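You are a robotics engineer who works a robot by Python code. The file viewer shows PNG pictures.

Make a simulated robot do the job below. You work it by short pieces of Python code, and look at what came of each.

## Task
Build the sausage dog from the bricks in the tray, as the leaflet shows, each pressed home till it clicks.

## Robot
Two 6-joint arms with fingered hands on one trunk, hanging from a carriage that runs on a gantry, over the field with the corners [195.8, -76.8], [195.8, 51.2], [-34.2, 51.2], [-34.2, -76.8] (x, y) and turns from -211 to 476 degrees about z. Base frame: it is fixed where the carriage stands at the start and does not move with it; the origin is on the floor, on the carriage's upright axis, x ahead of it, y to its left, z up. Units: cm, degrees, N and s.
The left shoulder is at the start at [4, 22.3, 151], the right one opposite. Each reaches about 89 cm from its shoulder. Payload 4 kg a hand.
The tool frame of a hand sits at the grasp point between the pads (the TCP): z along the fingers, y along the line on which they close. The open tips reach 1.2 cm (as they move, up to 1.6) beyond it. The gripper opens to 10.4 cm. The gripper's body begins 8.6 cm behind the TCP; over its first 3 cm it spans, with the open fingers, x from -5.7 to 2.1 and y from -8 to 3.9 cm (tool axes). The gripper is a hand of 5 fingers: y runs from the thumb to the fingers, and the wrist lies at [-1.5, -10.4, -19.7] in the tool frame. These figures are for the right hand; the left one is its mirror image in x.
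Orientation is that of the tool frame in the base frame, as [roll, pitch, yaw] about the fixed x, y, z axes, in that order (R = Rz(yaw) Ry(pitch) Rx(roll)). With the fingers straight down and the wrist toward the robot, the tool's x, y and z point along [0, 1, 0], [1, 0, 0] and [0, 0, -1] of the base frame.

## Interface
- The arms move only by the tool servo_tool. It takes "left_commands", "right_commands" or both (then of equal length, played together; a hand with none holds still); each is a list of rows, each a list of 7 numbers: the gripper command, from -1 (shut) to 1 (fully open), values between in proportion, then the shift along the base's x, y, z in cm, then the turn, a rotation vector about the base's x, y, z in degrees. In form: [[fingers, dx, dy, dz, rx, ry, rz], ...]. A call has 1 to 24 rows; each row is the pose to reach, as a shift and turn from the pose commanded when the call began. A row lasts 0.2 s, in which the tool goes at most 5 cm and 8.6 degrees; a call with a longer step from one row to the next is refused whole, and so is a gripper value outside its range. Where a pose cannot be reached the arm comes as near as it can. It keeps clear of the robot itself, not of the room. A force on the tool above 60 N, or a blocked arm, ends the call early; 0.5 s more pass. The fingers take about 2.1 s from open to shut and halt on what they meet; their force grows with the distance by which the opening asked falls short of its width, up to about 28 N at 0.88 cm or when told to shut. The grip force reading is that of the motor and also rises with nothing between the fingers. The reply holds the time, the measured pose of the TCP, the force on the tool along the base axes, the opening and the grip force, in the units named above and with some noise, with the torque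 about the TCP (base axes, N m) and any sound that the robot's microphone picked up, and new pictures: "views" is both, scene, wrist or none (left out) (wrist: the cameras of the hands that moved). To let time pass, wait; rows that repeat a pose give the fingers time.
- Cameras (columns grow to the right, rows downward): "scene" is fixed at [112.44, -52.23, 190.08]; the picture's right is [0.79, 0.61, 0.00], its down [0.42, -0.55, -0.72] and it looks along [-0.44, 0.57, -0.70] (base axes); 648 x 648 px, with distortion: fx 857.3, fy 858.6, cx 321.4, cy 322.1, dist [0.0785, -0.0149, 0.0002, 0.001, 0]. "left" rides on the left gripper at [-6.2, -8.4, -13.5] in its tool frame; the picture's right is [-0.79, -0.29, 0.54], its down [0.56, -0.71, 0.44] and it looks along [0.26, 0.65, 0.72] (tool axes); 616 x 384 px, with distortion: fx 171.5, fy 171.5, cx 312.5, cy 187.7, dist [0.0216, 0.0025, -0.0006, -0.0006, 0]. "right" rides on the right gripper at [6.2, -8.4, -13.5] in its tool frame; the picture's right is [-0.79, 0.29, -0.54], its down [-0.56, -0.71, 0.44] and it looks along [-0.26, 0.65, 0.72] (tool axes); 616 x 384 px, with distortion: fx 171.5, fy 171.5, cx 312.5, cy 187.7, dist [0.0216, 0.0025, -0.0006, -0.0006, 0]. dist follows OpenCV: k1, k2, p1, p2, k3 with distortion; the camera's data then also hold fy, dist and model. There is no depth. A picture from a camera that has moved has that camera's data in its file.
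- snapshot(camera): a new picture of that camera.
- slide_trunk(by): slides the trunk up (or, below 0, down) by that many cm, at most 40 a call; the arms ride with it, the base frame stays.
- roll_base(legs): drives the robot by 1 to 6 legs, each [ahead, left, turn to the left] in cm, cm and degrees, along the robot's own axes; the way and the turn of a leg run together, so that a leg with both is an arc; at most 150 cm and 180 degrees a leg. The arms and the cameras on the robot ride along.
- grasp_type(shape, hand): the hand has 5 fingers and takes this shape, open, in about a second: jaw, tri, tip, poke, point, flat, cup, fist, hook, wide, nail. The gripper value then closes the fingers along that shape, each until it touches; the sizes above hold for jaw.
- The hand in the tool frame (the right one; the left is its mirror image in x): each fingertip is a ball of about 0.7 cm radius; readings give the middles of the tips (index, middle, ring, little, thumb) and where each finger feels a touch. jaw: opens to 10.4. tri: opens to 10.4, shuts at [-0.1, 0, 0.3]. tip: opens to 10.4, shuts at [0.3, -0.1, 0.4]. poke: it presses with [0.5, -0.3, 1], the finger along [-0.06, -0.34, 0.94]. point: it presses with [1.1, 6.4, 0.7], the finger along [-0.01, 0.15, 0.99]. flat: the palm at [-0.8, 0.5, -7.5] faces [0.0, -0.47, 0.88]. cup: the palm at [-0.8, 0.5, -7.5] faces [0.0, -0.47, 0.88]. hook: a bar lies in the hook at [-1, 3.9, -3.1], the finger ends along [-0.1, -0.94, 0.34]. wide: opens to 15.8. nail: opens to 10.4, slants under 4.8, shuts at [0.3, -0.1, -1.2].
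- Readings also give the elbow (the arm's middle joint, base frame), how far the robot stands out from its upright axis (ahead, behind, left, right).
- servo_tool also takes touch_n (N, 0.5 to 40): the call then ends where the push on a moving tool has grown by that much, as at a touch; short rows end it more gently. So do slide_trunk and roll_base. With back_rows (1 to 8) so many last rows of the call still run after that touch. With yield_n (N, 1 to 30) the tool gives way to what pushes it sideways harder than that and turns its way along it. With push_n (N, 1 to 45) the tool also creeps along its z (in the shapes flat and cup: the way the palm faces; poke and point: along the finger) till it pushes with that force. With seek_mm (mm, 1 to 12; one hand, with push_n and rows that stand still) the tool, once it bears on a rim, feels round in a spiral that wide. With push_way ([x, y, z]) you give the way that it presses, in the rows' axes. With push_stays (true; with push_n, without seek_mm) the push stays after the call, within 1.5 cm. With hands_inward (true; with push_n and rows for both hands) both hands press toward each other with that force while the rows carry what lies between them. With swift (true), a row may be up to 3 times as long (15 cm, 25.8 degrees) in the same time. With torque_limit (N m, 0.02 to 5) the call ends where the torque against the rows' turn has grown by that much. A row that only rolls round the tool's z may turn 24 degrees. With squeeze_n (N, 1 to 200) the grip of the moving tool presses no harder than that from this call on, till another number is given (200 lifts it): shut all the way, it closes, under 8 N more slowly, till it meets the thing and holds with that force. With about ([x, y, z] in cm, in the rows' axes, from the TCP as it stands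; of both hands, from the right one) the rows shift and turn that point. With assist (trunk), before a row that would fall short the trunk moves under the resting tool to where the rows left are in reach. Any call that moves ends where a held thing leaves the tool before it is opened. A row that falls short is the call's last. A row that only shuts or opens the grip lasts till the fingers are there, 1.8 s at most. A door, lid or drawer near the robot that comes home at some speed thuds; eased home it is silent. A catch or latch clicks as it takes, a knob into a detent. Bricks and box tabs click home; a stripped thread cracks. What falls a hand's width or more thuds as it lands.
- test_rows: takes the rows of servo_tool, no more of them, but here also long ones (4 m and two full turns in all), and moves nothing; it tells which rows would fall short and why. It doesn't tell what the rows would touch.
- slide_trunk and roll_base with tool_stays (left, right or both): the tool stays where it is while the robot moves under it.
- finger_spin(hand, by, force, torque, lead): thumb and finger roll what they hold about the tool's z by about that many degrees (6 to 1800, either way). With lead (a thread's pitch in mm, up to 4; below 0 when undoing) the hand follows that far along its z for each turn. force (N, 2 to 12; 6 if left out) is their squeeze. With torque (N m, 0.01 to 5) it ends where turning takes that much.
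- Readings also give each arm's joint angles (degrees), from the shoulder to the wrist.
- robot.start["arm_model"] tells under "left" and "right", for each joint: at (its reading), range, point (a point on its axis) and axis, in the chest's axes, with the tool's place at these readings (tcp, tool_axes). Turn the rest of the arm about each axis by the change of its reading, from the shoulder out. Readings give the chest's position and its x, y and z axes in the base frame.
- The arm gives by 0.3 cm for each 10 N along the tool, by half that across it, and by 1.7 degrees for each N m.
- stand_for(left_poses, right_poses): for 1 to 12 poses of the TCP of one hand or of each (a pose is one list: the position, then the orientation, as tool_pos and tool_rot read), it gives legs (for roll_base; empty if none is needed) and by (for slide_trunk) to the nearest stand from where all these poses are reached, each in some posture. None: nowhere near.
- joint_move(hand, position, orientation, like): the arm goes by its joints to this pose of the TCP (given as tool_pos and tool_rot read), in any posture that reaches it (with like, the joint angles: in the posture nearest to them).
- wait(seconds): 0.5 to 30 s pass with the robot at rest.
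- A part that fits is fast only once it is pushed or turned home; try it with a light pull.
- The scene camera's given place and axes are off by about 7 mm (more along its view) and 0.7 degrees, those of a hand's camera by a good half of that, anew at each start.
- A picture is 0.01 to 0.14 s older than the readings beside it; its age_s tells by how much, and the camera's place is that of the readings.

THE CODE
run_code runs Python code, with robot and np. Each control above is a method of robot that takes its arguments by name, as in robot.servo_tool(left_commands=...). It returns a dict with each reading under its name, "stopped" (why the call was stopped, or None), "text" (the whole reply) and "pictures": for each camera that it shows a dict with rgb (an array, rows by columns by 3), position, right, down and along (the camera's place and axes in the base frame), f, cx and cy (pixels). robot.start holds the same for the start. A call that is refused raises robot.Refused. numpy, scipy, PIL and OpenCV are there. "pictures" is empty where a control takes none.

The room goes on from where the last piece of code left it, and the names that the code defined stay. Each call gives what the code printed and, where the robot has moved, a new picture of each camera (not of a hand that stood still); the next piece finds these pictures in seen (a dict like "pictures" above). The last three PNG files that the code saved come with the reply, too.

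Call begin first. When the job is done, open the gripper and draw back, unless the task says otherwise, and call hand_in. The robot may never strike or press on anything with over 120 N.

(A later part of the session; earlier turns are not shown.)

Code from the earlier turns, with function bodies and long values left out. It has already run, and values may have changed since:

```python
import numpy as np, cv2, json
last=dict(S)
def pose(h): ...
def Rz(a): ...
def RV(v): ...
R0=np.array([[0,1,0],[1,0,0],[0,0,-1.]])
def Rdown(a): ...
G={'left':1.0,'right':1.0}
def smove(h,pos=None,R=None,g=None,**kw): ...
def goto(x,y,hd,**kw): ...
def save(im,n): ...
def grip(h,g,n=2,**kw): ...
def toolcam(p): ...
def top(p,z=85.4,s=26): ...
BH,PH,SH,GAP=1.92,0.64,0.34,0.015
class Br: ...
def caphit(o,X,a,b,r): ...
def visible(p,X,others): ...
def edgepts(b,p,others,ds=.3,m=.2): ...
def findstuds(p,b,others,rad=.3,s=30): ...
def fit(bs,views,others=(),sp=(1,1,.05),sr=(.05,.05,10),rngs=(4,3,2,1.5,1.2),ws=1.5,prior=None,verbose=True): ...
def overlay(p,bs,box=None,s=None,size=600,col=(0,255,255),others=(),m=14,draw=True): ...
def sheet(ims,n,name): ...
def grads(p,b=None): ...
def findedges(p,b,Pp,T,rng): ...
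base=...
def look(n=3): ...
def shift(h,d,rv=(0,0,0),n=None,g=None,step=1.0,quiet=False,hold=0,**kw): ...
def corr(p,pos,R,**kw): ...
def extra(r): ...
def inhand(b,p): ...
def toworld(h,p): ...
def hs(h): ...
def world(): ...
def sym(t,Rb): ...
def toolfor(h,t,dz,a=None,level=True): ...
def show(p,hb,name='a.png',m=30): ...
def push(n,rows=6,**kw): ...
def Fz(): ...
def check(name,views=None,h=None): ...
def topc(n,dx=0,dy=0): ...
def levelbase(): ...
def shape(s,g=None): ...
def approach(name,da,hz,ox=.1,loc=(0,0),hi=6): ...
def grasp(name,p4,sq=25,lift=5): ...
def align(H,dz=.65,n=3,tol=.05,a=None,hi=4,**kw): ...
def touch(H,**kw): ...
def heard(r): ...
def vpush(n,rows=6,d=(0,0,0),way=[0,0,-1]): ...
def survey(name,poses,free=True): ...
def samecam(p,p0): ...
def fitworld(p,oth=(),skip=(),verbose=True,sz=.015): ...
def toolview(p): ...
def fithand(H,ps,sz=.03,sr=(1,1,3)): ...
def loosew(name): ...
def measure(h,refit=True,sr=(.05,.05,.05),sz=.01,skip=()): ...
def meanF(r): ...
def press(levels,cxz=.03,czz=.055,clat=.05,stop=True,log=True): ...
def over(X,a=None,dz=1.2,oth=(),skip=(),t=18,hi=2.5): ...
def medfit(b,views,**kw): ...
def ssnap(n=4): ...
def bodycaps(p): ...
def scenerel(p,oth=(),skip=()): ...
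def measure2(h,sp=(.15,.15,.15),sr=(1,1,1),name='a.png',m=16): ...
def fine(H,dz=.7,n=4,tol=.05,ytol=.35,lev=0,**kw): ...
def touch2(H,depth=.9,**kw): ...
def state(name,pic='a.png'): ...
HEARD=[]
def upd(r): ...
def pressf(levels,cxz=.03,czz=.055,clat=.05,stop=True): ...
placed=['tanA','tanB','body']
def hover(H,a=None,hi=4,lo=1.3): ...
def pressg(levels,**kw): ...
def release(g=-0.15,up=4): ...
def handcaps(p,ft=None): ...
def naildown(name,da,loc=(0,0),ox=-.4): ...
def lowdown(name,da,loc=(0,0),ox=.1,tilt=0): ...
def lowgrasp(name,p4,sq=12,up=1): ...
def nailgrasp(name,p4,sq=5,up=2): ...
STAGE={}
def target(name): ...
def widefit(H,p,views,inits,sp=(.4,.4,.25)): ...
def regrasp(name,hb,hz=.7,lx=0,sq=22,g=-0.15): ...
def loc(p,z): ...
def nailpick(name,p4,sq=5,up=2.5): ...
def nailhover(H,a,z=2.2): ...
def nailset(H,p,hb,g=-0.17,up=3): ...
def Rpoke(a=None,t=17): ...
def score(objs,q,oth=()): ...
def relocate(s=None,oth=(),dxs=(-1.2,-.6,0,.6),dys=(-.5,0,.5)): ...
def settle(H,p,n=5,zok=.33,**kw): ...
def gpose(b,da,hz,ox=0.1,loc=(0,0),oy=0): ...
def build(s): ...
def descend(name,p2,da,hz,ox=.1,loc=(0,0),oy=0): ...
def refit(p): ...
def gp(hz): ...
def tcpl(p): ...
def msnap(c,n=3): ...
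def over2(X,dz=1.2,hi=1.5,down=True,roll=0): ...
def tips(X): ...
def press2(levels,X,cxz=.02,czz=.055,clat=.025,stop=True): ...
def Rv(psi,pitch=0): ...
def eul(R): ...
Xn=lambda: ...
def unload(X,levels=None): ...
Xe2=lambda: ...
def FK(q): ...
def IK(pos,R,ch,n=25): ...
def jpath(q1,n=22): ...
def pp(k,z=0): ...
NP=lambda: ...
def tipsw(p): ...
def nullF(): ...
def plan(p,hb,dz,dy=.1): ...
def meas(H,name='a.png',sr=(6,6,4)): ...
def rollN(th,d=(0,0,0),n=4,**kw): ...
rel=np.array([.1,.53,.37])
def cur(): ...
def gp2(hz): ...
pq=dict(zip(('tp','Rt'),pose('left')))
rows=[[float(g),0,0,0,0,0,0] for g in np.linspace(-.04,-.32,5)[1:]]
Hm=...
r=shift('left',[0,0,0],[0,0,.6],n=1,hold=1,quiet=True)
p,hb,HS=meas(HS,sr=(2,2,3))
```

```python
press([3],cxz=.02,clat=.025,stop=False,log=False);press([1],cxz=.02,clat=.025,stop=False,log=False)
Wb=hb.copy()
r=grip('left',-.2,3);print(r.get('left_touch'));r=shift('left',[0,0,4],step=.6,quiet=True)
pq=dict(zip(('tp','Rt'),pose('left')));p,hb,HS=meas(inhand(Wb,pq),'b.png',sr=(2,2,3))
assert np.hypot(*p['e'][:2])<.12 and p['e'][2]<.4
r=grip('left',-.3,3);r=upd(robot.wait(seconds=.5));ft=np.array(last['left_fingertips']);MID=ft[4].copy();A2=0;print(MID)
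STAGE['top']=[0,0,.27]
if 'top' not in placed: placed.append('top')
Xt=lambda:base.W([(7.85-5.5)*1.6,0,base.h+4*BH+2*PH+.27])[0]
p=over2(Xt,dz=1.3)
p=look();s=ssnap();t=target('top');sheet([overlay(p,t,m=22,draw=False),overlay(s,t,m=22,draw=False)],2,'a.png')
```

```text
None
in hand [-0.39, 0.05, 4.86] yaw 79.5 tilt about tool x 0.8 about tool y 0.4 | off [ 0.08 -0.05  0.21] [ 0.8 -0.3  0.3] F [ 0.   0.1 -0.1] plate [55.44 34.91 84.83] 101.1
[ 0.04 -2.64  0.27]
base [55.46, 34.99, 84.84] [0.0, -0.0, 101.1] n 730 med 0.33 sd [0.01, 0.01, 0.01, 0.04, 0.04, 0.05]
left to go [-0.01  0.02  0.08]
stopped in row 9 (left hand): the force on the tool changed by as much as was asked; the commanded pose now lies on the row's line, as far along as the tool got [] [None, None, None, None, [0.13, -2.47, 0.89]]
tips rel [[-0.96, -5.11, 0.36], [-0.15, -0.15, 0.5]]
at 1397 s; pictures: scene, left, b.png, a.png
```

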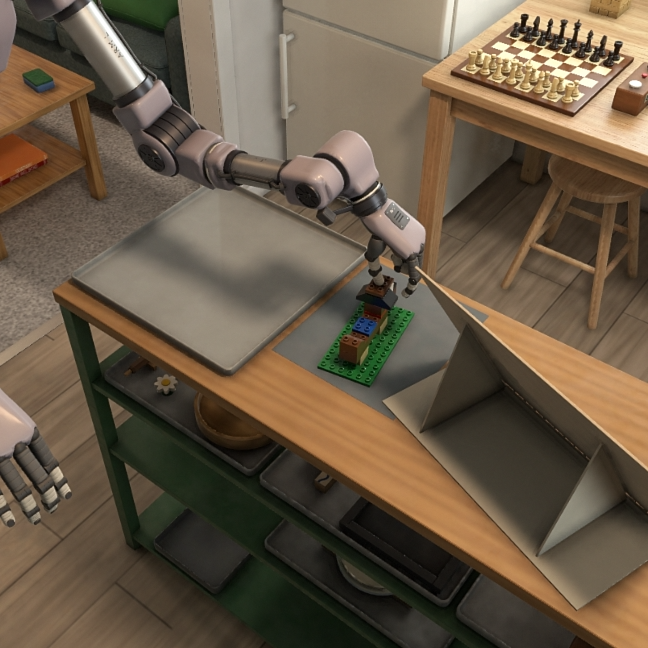

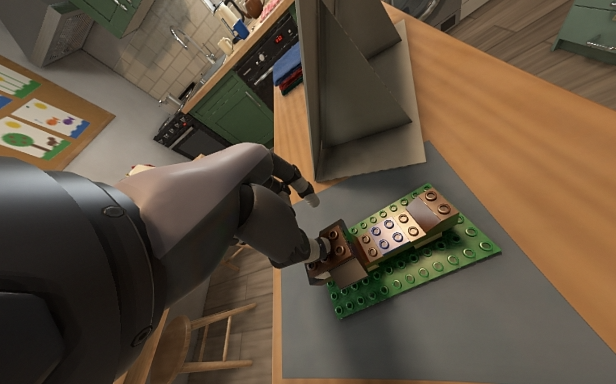

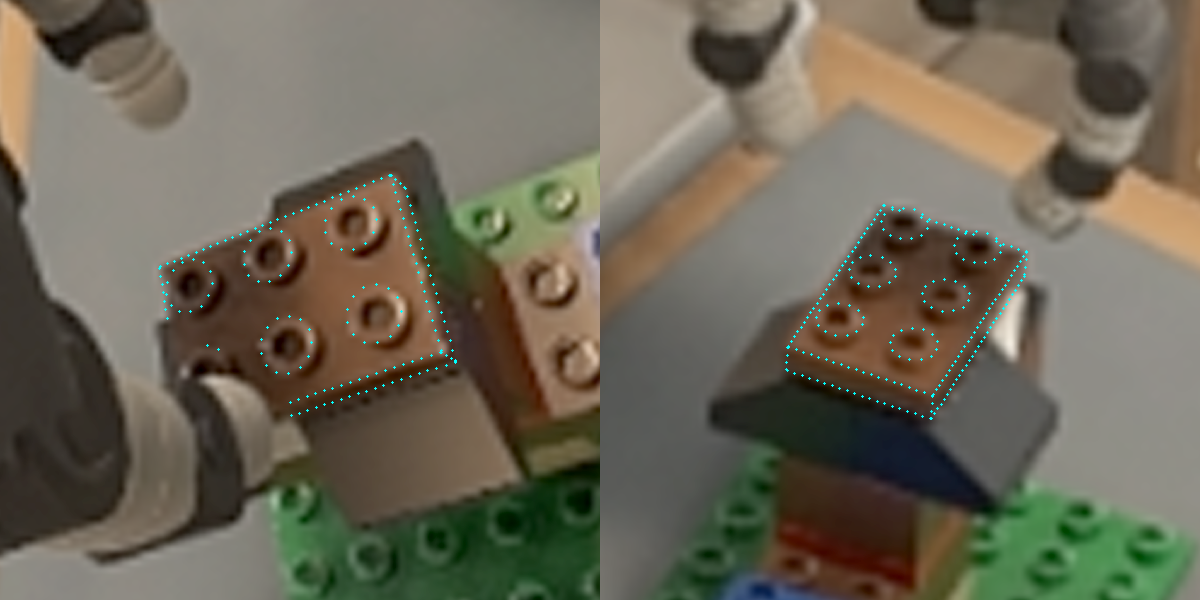

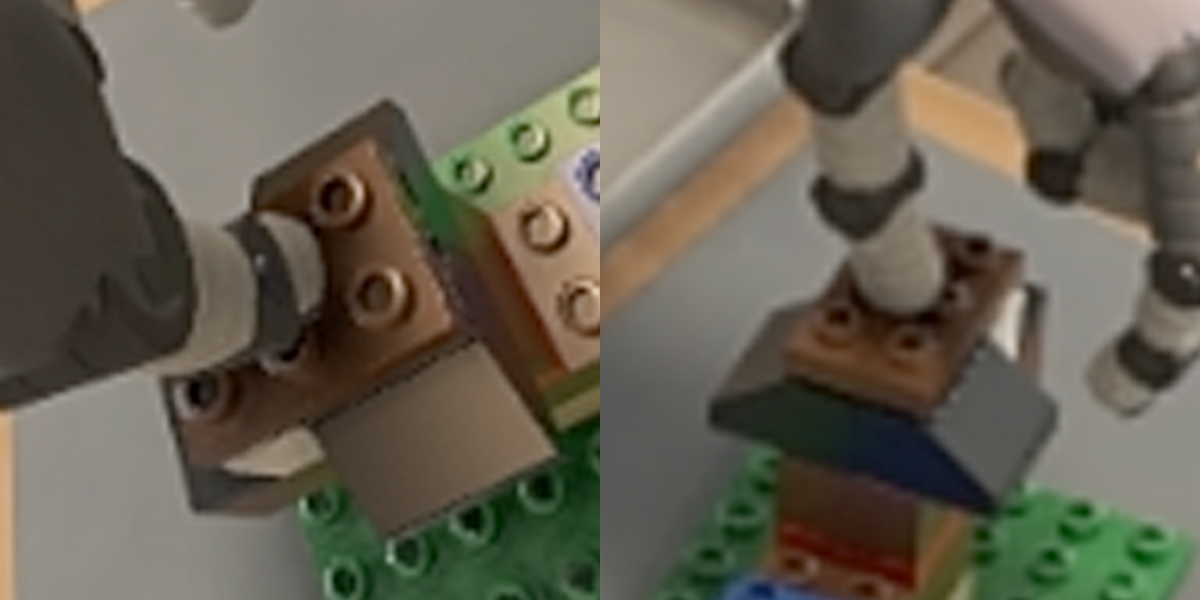

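```python
n0=len(HEARD)
for n in [4,7,10,12.5,15,17,19,21]:
    r=press2([n],Xt,clat=.02);F=meanF(r)
    if len(HEARD)>n0 or np.hypot(F[0],F[1])>3.2 or r['stopped']: break
unload(Xt);print(HEARD[n0:])
STAGE.pop('top',None)
r=shift('left',[0,0,1.5],quiet=True)
p,hb=state('top')
```

```text
4 F [ 0.1 -0.8  2.9] [57.48, 39.03, 96.2] [-0.8, 2.38, 0.41] [0.0, -2.58, 0.27] tips rel [[-0.98, -5.13, 0.39], [-0.17, -0.17, 0.51]]
7 F [ 0.5 -0.3  5.2] [57.52, 38.89, 96.0] [-0.8, 2.38, 0.41] [-0.04, -2.49, 0.36] tips rel [[-1.13, -5.14, 0.19], [-0.36, -0.27, 0.22]]
10 F [1.3 0.1 9.9] [57.56, 38.91, 96.01] [-0.8, 2.38, 0.41] [0.03, -2.55, 0.32] tips rel [[-1.12, -5.19, 0.2], [-0.27, -0.26, 0.27]]
12.5 F [ 1.7  0.  11.3] [57.44, 38.97, 95.98] [-0.8, 2.38, 0.41] [0.03, -2.55, 0.32] tips rel [[-1.04, -5.08, 0.17], [-0.19, -0.15, 0.24]]
15 F [ 1.1 -0.9 14.3] [57.46, 38.95, 95.88] [-0.8, 2.38, 0.41] [0.03, -2.55, 0.32] tips rel [[-1.06, -5.09, 0.07], [-0.22, -0.17, 0.14]]
17 F [ 1.5 -1.  16. ] [57.33, 38.85, 95.91] [-0.8, 2.38, 0.41] [0.03, -2.55, 0.32] tips rel [[-1.13, -4.95, 0.1], [-0.29, -0.02, 0.17]]
19 F [ 1.   0.3 17. ] [57.48, 38.93, 95.8] [-0.8, 2.38, 0.41] [0.02, -2.57, 0.2] tips rel [[-1.08, -5.11, -0.01], [-0.25, -0.16, 0.18]]
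>>> 1410.3 heard: click
21 F [ 0.  -0.2 21.6] [57.52, 38.97, 95.84] [-0.8, 2.38, 0.41] [-0.02, -2.65, 0.27] tips rel [[-1.05, -5.16, 0.02], [-0.26, -0.13, 0.16]]
16 F [-0.3  0.5 16.8] [57.44, 38.96, 95.81] [-0.8, 2.38, 0.41] [-0.02, -2.65, 0.27] tips rel [[-1.05, -5.08, -0.0], [-0.25, -0.05, 0.12]]
12 F [ 1.1  0.2 10.9] [57.46, 38.94, 95.8] [-0.8, 2.38, 0.41] [-0.02, -2.65, 0.27] tips rel [[-1.07, -5.09, -0.01], [-0.27, -0.06, 0.11]]
9 F [ 0.7 -0.1  9.2] [57.49, 38.95, 95.82] [-0.8, 2.38, 0.41] [-0.02, -2.65, 0.27] tips rel [[-1.07, -5.12, 0.01], [-0.27, -0.1, 0.13]]
6 F [0.4 0.8 5.9] [57.49, 38.93, 95.8] [-0.8, 2.38, 0.41] [0.0, -2.65, 0.23] tips rel [[-1.08, -5.12, -0.01], [-0.27, -0.09, 0.15]]
3.5 F [-0.4  0.6  5.4] [57.45, 38.91, 95.85] [-0.8, 2.38, 0.41] [-0.03, -2.63, 0.4] tips rel [[-1.1, -5.08, 0.04], [-0.31, -0.07, 0.03]]
1.5 F [-0.6 -0.6  3.2] [57.53, 39.06, 95.96] [-0.8, 2.38, 0.41] [0.0, -2.66, 0.31] tips rel [[-0.96, -5.18, 0.15], [-0.15, -0.15, 0.23]]
[(1410.3, 'heard: click')]
top off [ 0.03 -0.03 -0.06] rot [ 0.6  0.  -0. ] sd [0.02 0.02 0.03 0.74 1.09 0.43] plate [55.47 34.93 84.84] 101.1
at 1425 s; pictures: scene, left, a.png
```

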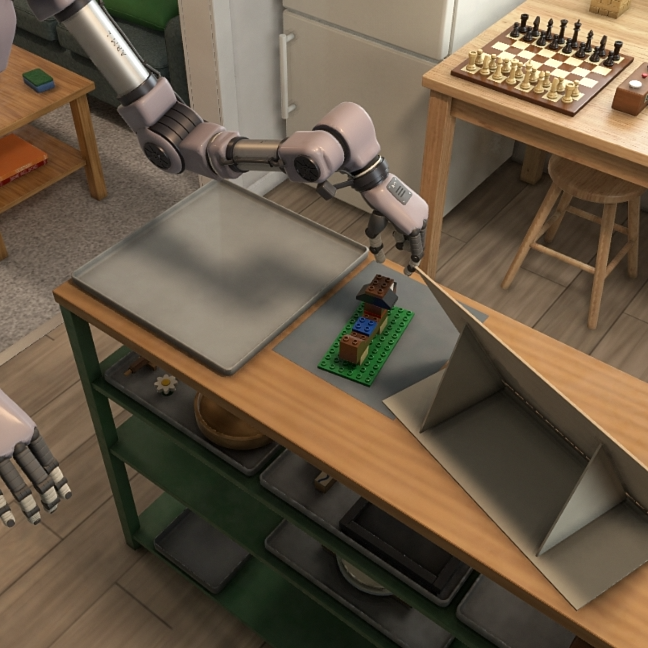

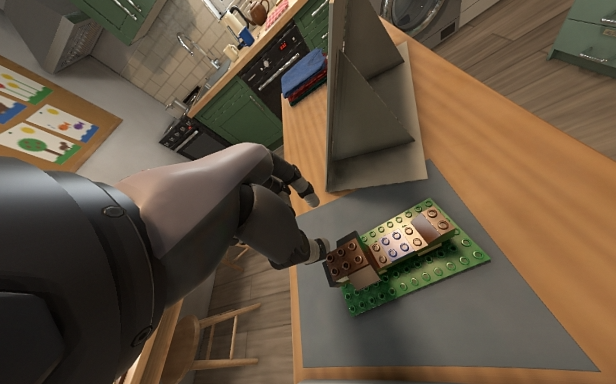

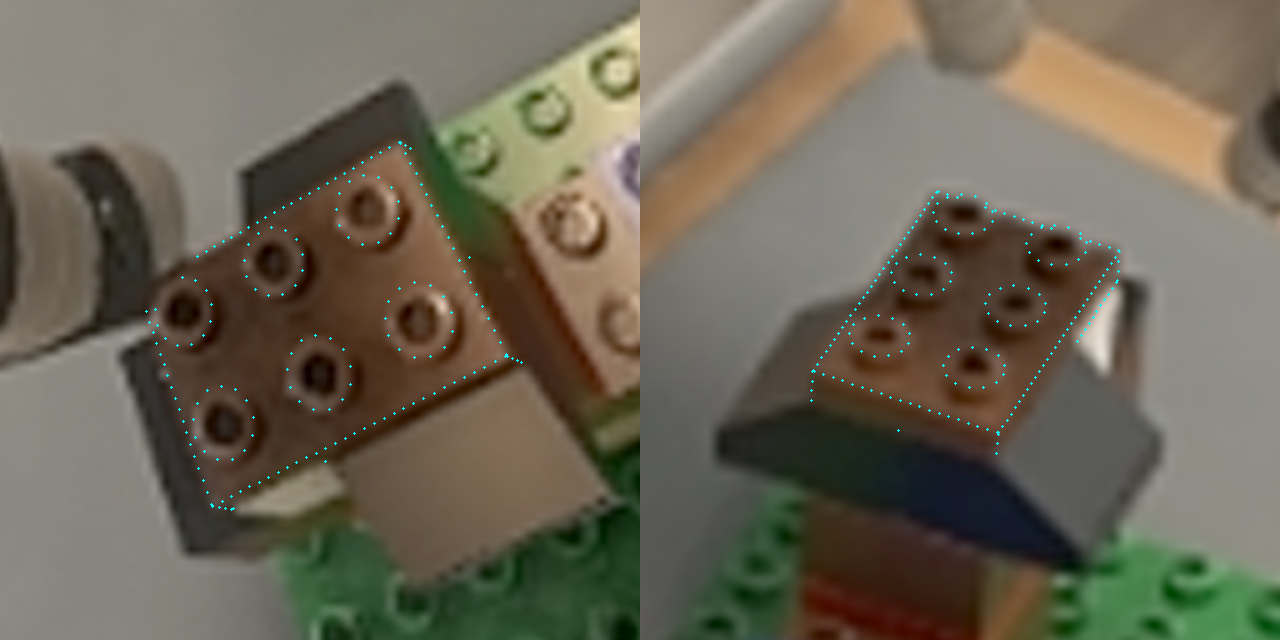

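```python
r=shift('left',base.R@np.array([-7.8,0,0]),step=1.5,quiet=True)
Xr=lambda:base.W([(3-5.5)*1.6,0,base.h+2*BH])[0]
p=over2(Xr,dz=1.6,hi=2)
p=look();s=ssnap();t=target('body');sheet([overlay(p,t,m=10,draw=False),overlay(s,t,m=24,draw=False)],2,'a.png');print(last['left_touch'] if 'left_touch' in last else None)
```

```text
base [55.45, 34.93, 84.88] [0.1, -0.0, 101.0] n 657 med 0.3 sd [0.0, 0.01, 0.01, 0.05, 0.04, 0.04]
left to go [-0.07  0.12 -0.01]
stopped in row 10 (left hand): the force on the tool changed by as much as was asked; the commanded pose now lies on the row's line, as far along as the tool got [] [None, None, None, None, [-0.09, -2.37, 0.88]]
tips rel [[-0.97, -5.13, 0.4], [-0.24, -0.16, 0.55]]
[None, None, None, None, [-0.11, -2.4, 0.87]]
at 1433 s; pictures: scene, left, a.png
```

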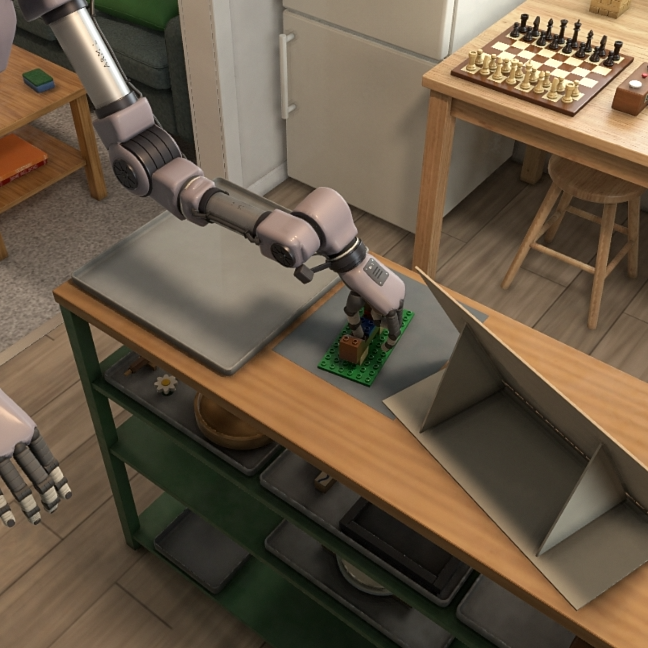

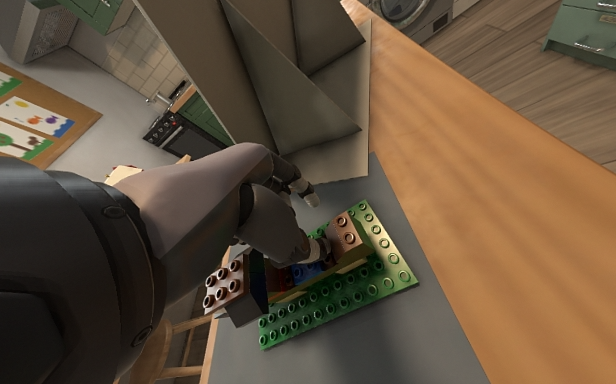

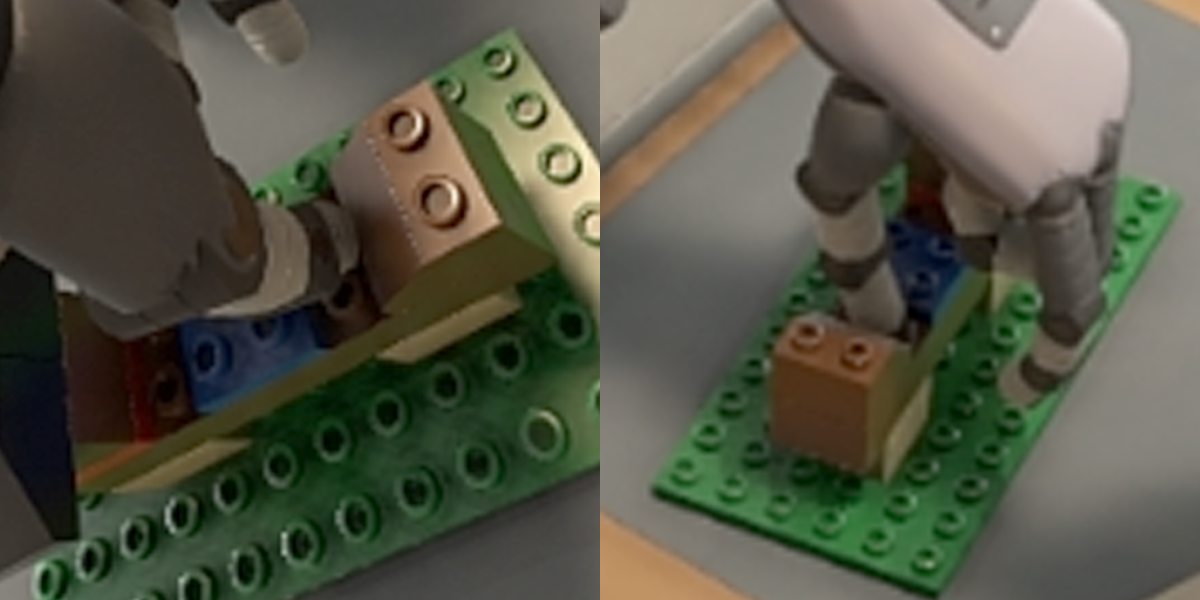

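```python
n0=len(HEARD)
for n in [4,8,12,15,18,20]:
    r=press2([n],Xr,clat=.02);F=meanF(r)
    tc=r.get('left_touch') or [None]*5
    if len(HEARD)>n0 or np.hypot(F[0],F[1])>3.2 or r['stopped'] or any(t_ is not None for t_ in tc[:4]): print('break',tc);break
unload(Xr);print(HEARD[n0:])
r=shift('left',[0,0,7],quiet=True)
p=look();fitworld(p)
```

```text
4 F [-0.4  0.5  3. ] [58.95, 31.3, 90.8] [-0.8, 2.38, 0.41] [-0.02, -2.54, 0.3] tips rel [[-1.01, -5.13, 0.33], [-0.26, -0.2, 0.45]]
8 F [0.2 0.6 6.8] [58.83, 31.31, 90.8] [-0.8, 2.38, 0.41] [0.02, -2.54, 0.35] tips rel [[-0.98, -5.01, 0.33], [-0.19, -0.09, 0.4]]
12 F [ 0.4  0.4 11. ] [58.93, 31.32, 90.7] [-0.8, 2.38, 0.41] [-0.02, -2.61, 0.34] tips rel [[-0.99, -5.11, 0.23], [-0.24, -0.12, 0.31]]
15 F [ 0.7 -0.1 14. ] [58.92, 31.33, 90.68] [-0.8, 2.38, 0.41] [-0.02, -2.61, 0.34] tips rel [[-0.98, -5.1, 0.21], [-0.23, -0.11, 0.3]]
18 F [ 0.9 -0.  16.5] [58.95, 31.42, 90.75] [-0.8, 2.38, 0.41] [-0.02, -2.57, 0.21] tips rel [[-0.9, -5.15, 0.28], [-0.14, -0.2, 0.5]]
20 F [ 0.5 -0.4 20.6] [58.9, 31.42, 90.79] [-0.8, 2.38, 0.41] [-0.05, -2.51, 0.26] tips rel [[-0.89, -5.1, 0.32], [-0.16, -0.21, 0.49]]
16 F [ 0.2 -0.4 17.1] [58.98, 31.35, 90.71] [-0.8, 2.38, 0.41] [-0.02, -2.62, 0.25] tips rel [[-0.97, -5.17, 0.24], [-0.22, -0.16, 0.41]]
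12 F [ 0.6  0.5 13.7] [59.0, 31.33, 90.75] [-0.8, 2.38, 0.41] [-0.02, -2.62, 0.25] tips rel [[-0.99, -5.18, 0.28], [-0.24, -0.18, 0.45]]
9 F [0.7 0.7 9.4] [59.0, 31.32, 90.72] [-0.8, 2.38, 0.41] [-0.02, -2.62, 0.25] tips rel [[-1.0, -5.18, 0.25], [-0.25, -0.18, 0.42]]
6 F [0.1 0.2 6.4] [59.04, 31.44, 90.71] [-0.8, 2.38, 0.41] [-0.04, -2.6, 0.36] tips rel [[-0.89, -5.24, 0.24], [-0.16, -0.26, 0.3]]
3.5 F [-0.1 -0.4  3.9] [58.97, 31.29, 90.72] [-0.8, 2.38, 0.41] [-0.12, -2.57, 0.33] tips rel [[-1.03, -5.14, 0.25], [-0.38, -0.19, 0.34]]
1.5 F [-0.5  0.5  2.6] [58.94, 31.33, 90.72] [-0.8, 2.38, 0.41] [0.05, -2.59, 0.21] tips rel [[-0.98, -5.12, 0.25], [-0.16, -0.15, 0.46]]
[]
base [55.46, 34.95, 84.86] [0.0, -0.0, 100.9] n 765 med 0.27 sd [0.01, 0.01, 0.01, 0.05, 0.04, 0.06]
at 1458 s; pictures: scene, left
```

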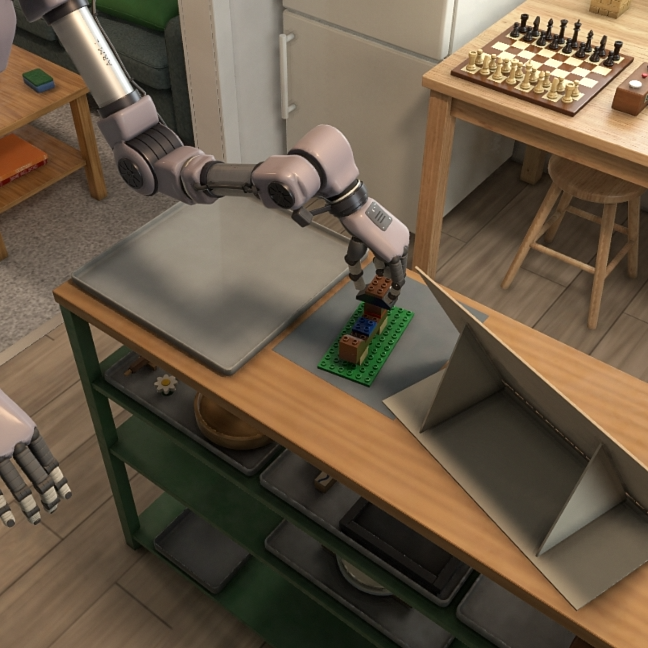

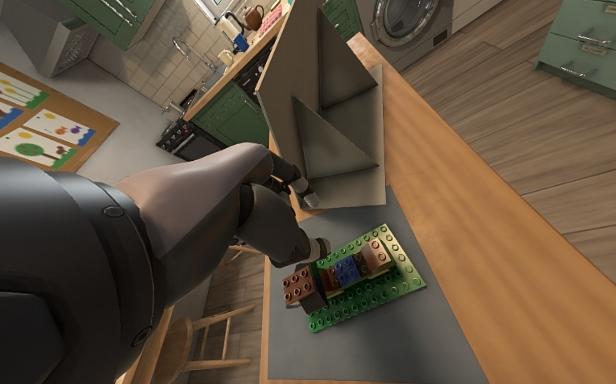

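```python
r=smove('left',[46,38,101],Rdown(10),quiet=True)
goto(-12,6,0)
Rs=Rz(25)@RV([0,-22,0])@R0
r=smove('left',[46,47,93.5],Rs,quiet=True,touch_n=4,step=2);print(r['stopped'])
p=look(6);fitworld(p);s=ssnap(6)
sheet([overlay(p,world(),m=4,size=900,draw=False),overlay(s,world(),m=4,size=900,draw=False)],2,'a.png')
for nm in placed: state(nm,None)
print(HEARD[-3:])
```

```text
[-11.55, 6.16, -0.2] [59.7, 9.4, 43.2, 33.3]
None
base [55.49, 34.86, 84.89] [0.0, 0.0, 100.6] n 675 med 0.27 sd [0.01, 0.0, 0.01, 0.04, 0.05, 0.07]
tanA off [-0.03  0.02  0.01] rot [ 0.1  0.3 -0.5] sd [0.03 0.04 0.03 1.15 0.91 0.75] plate [55.49 34.86 84.89] 100.6
tanB off [-0.02  0.01 -0.  ] rot [ 0.  -0.3 -0. ] sd [0.03 0.02 0.02 0.86 0.79 0.53] plate [55.49 34.86 84.89] 100.7
body off [-0.01  0.01 -0.02] rot [0.2 0.3 0.1] sd [0.02 0.01 0.01 0.22 0.49 0.17] plate [55.49 34.86 84.89] 100.7
tail off [ 0.02 -0.02  0.02] rot [ 0.4 -1.9  0.4] sd [0.02 0.01 0.01 0.51 0.46 0.38] plate [55.48 34.86 84.89] 100.6
red off [ 0.   -0.01 -0.02] rot [ 0.3 -0.  -0.3] sd [0.07 0.03 0.04 1.15 1.81 1.22] plate [55.48 34.86 84.89] 100.7
blue off [ 0.01 -0.02  0.02] rot [-1.3  0.   0.6] sd [0.02 0.01 0.02 0.68 0.67 0.46] plate [55.48 34.86 84.89] 100.7
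head off [0.02 0.03 0.09] rot [-1.3  0.   0.1] sd [0.03 0.02 0.03 0.71 1.12 0.5 ] plate [55.48 34.86 84.89] 100.7
ear2 off [ 0.03 -0.   -0.01] rot [-0.3 -0.3 -0.5] sd [0.1  0.16 0.17 1.31 1.64 0.96] plate [55.48 34.86 84.89] 100.7
ear1 off [ 0.01 -0.03  0.03] rot [ 0.7 -0.3  0.2] sd [0.03 0.03 0.03 0.88 1.21 0.86] plate [55.48 34.86 84.89] 100.7
white off [0.14 0.01 0.01] rot [-0.1 -0.4  1.2] sd [0.06 0.03 0.04 1.56 1.42 0.99] plate [55.48 34.86 84.89] 100.7
tile off [-0.01  0.21  0.1 ] rot [0.7 0.8 0.5] sd [0.05 0.03 0.04 2.17 1.07 0.98] plate [55.49 34.86 84.89] 100.7
top off [ 0.01 -0.06  0.  ] rot [-1.2 -0.2  0.1] sd [0.02 0.01 0.01 0.49 0.62 0.46] plate [55.49 34.86 84.89] 100.7
[(1173.2, 'heard: pop'), (1218.5, 'heard: click'), (1410.3, 'heard: click')]
at 1472 s; pictures: scene, right, left, a.png
```

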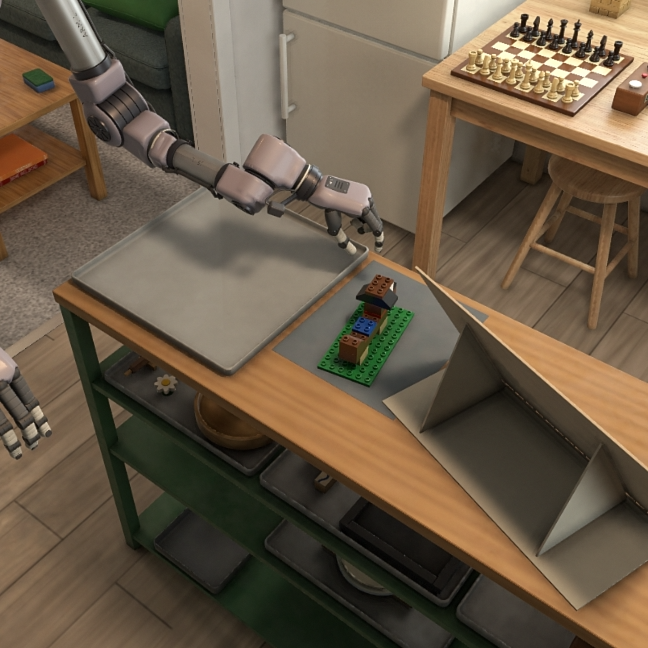

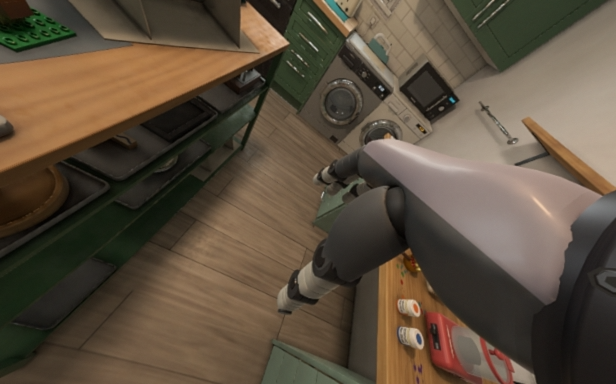

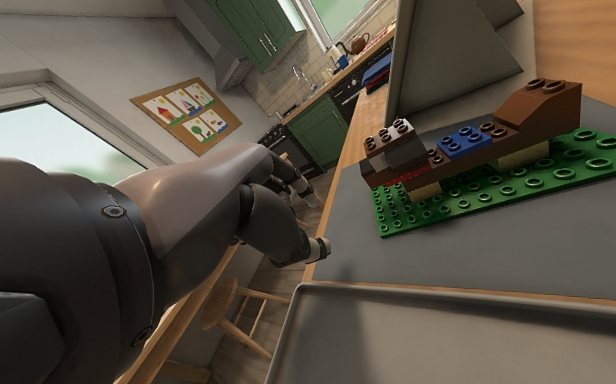

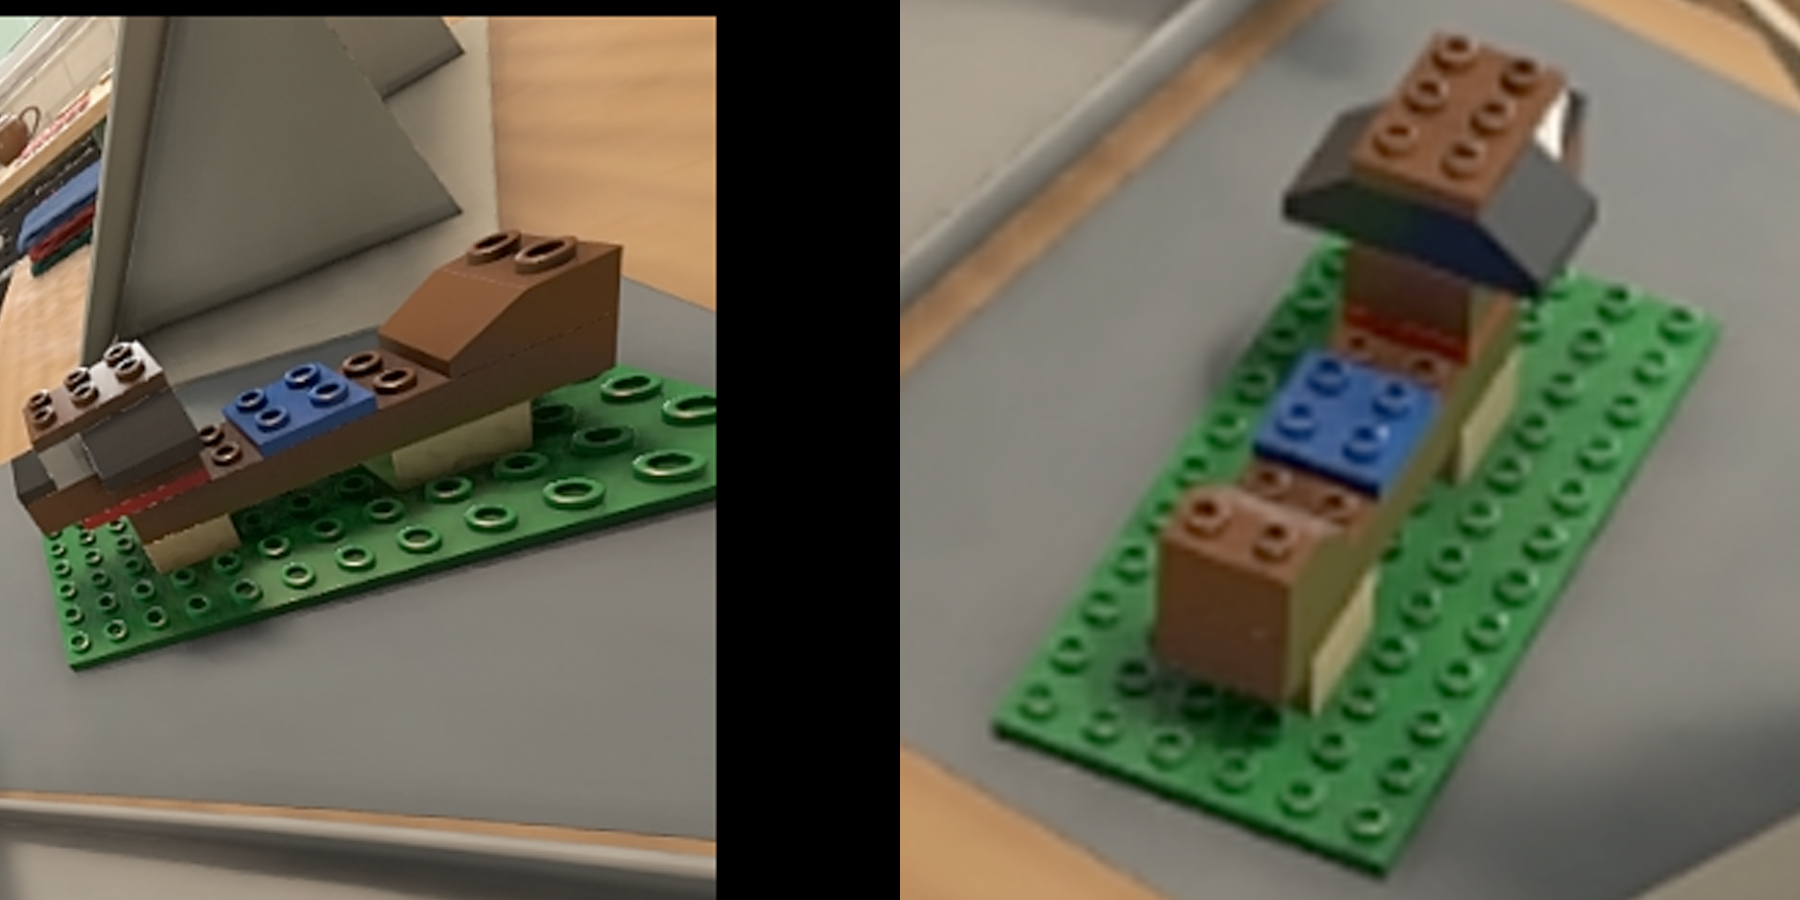

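```python
hd=[target(n) for n in('head','white','tile','top','ear1','red')]
sheet([overlay(p,hd,m=5,size=700,draw=False),overlay(p,hd,m=5,size=700,others=world())],2,'a.png')
r=smove('left',[36,44,108],Rdown(10),quiet=True,step=2.5)
shape('jaw',1.0)
goto(-22,2,0)
r=upd(robot.wait(seconds=2));print(last['left_tool_pos'],last['left_gripper_width'],last['right_tool_pos'],last['right_gripper_width'],HEARD[-2:])
s=ssnap(4);s0=robot.start['pictures']['scene']['rgb'];save(np.hstack([s0,s['rgb']]),'b.png')
```

```text
[-21.88, 1.9, -0.4] [59.7, 9.4, 45.7, 33.3]
[25.76, 39.96, 107.89] 9.77 [29.82, -25.51, 108.2] 10.37 [(1218.5, 'heard: click'), (1410.3, 'heard: click')]
at 1483 s; pictures: scene, right, left, a.png, b.png
```

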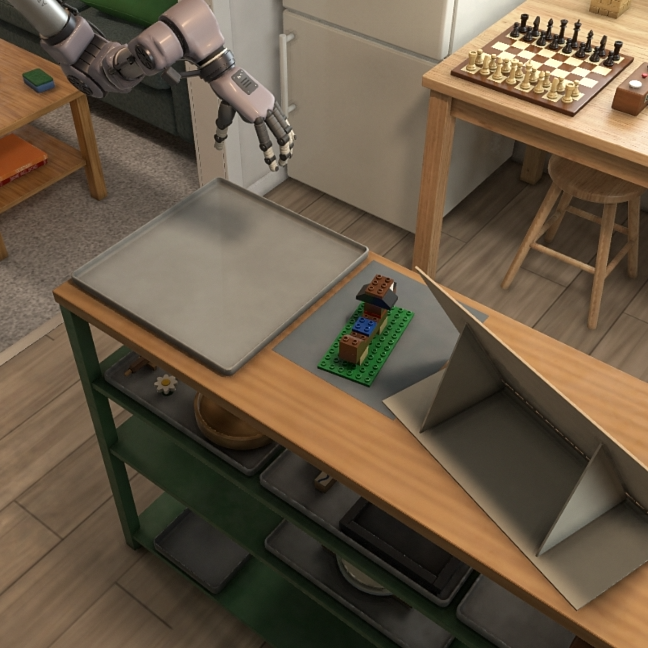

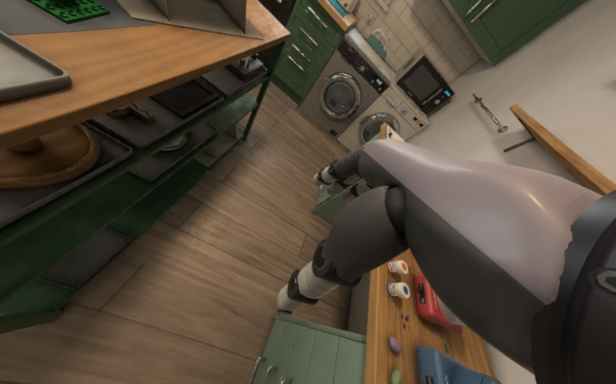

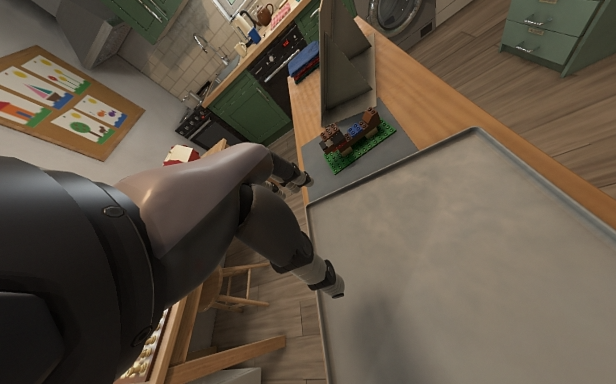

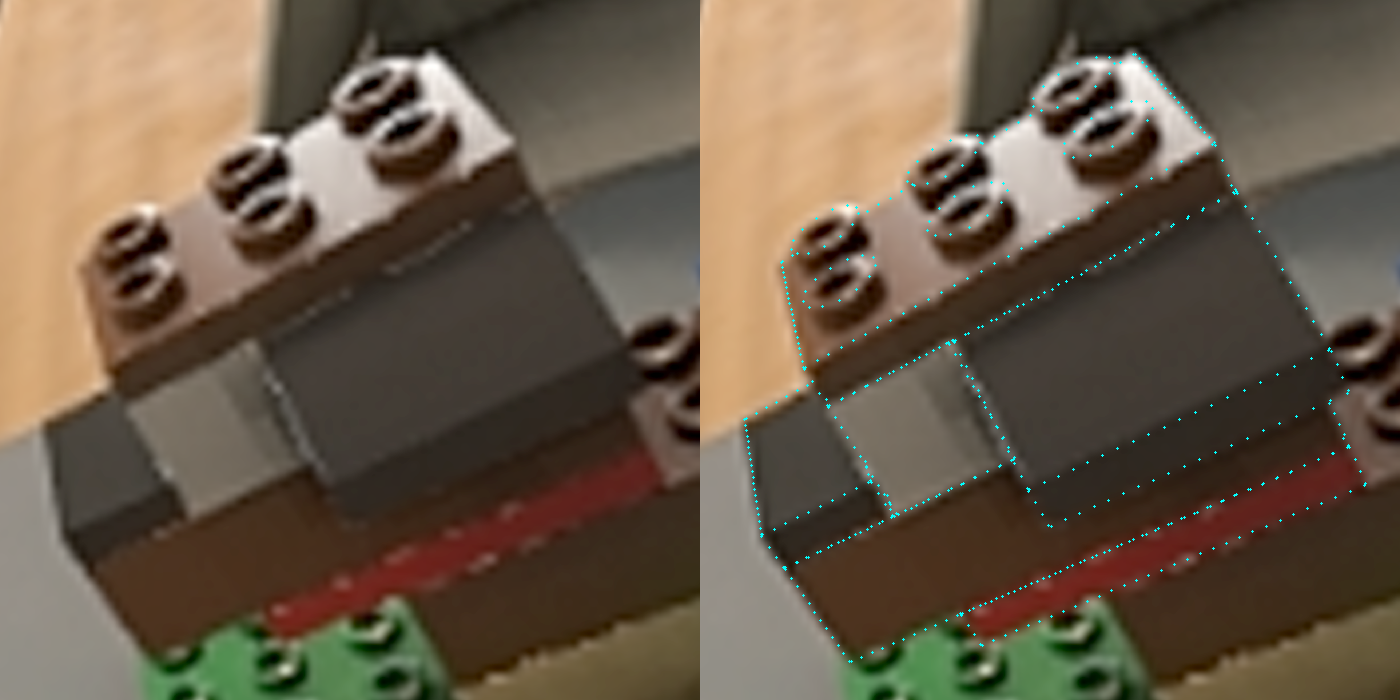

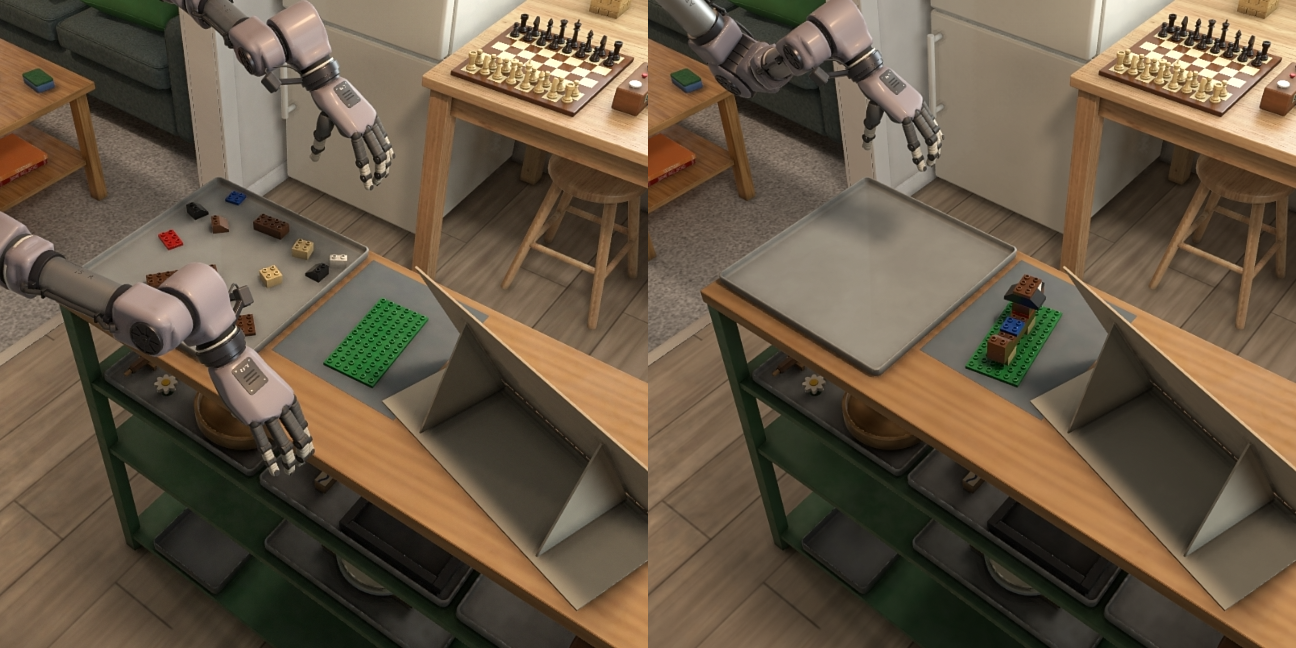

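Request:
hand_in()

```text
Handed in.
```

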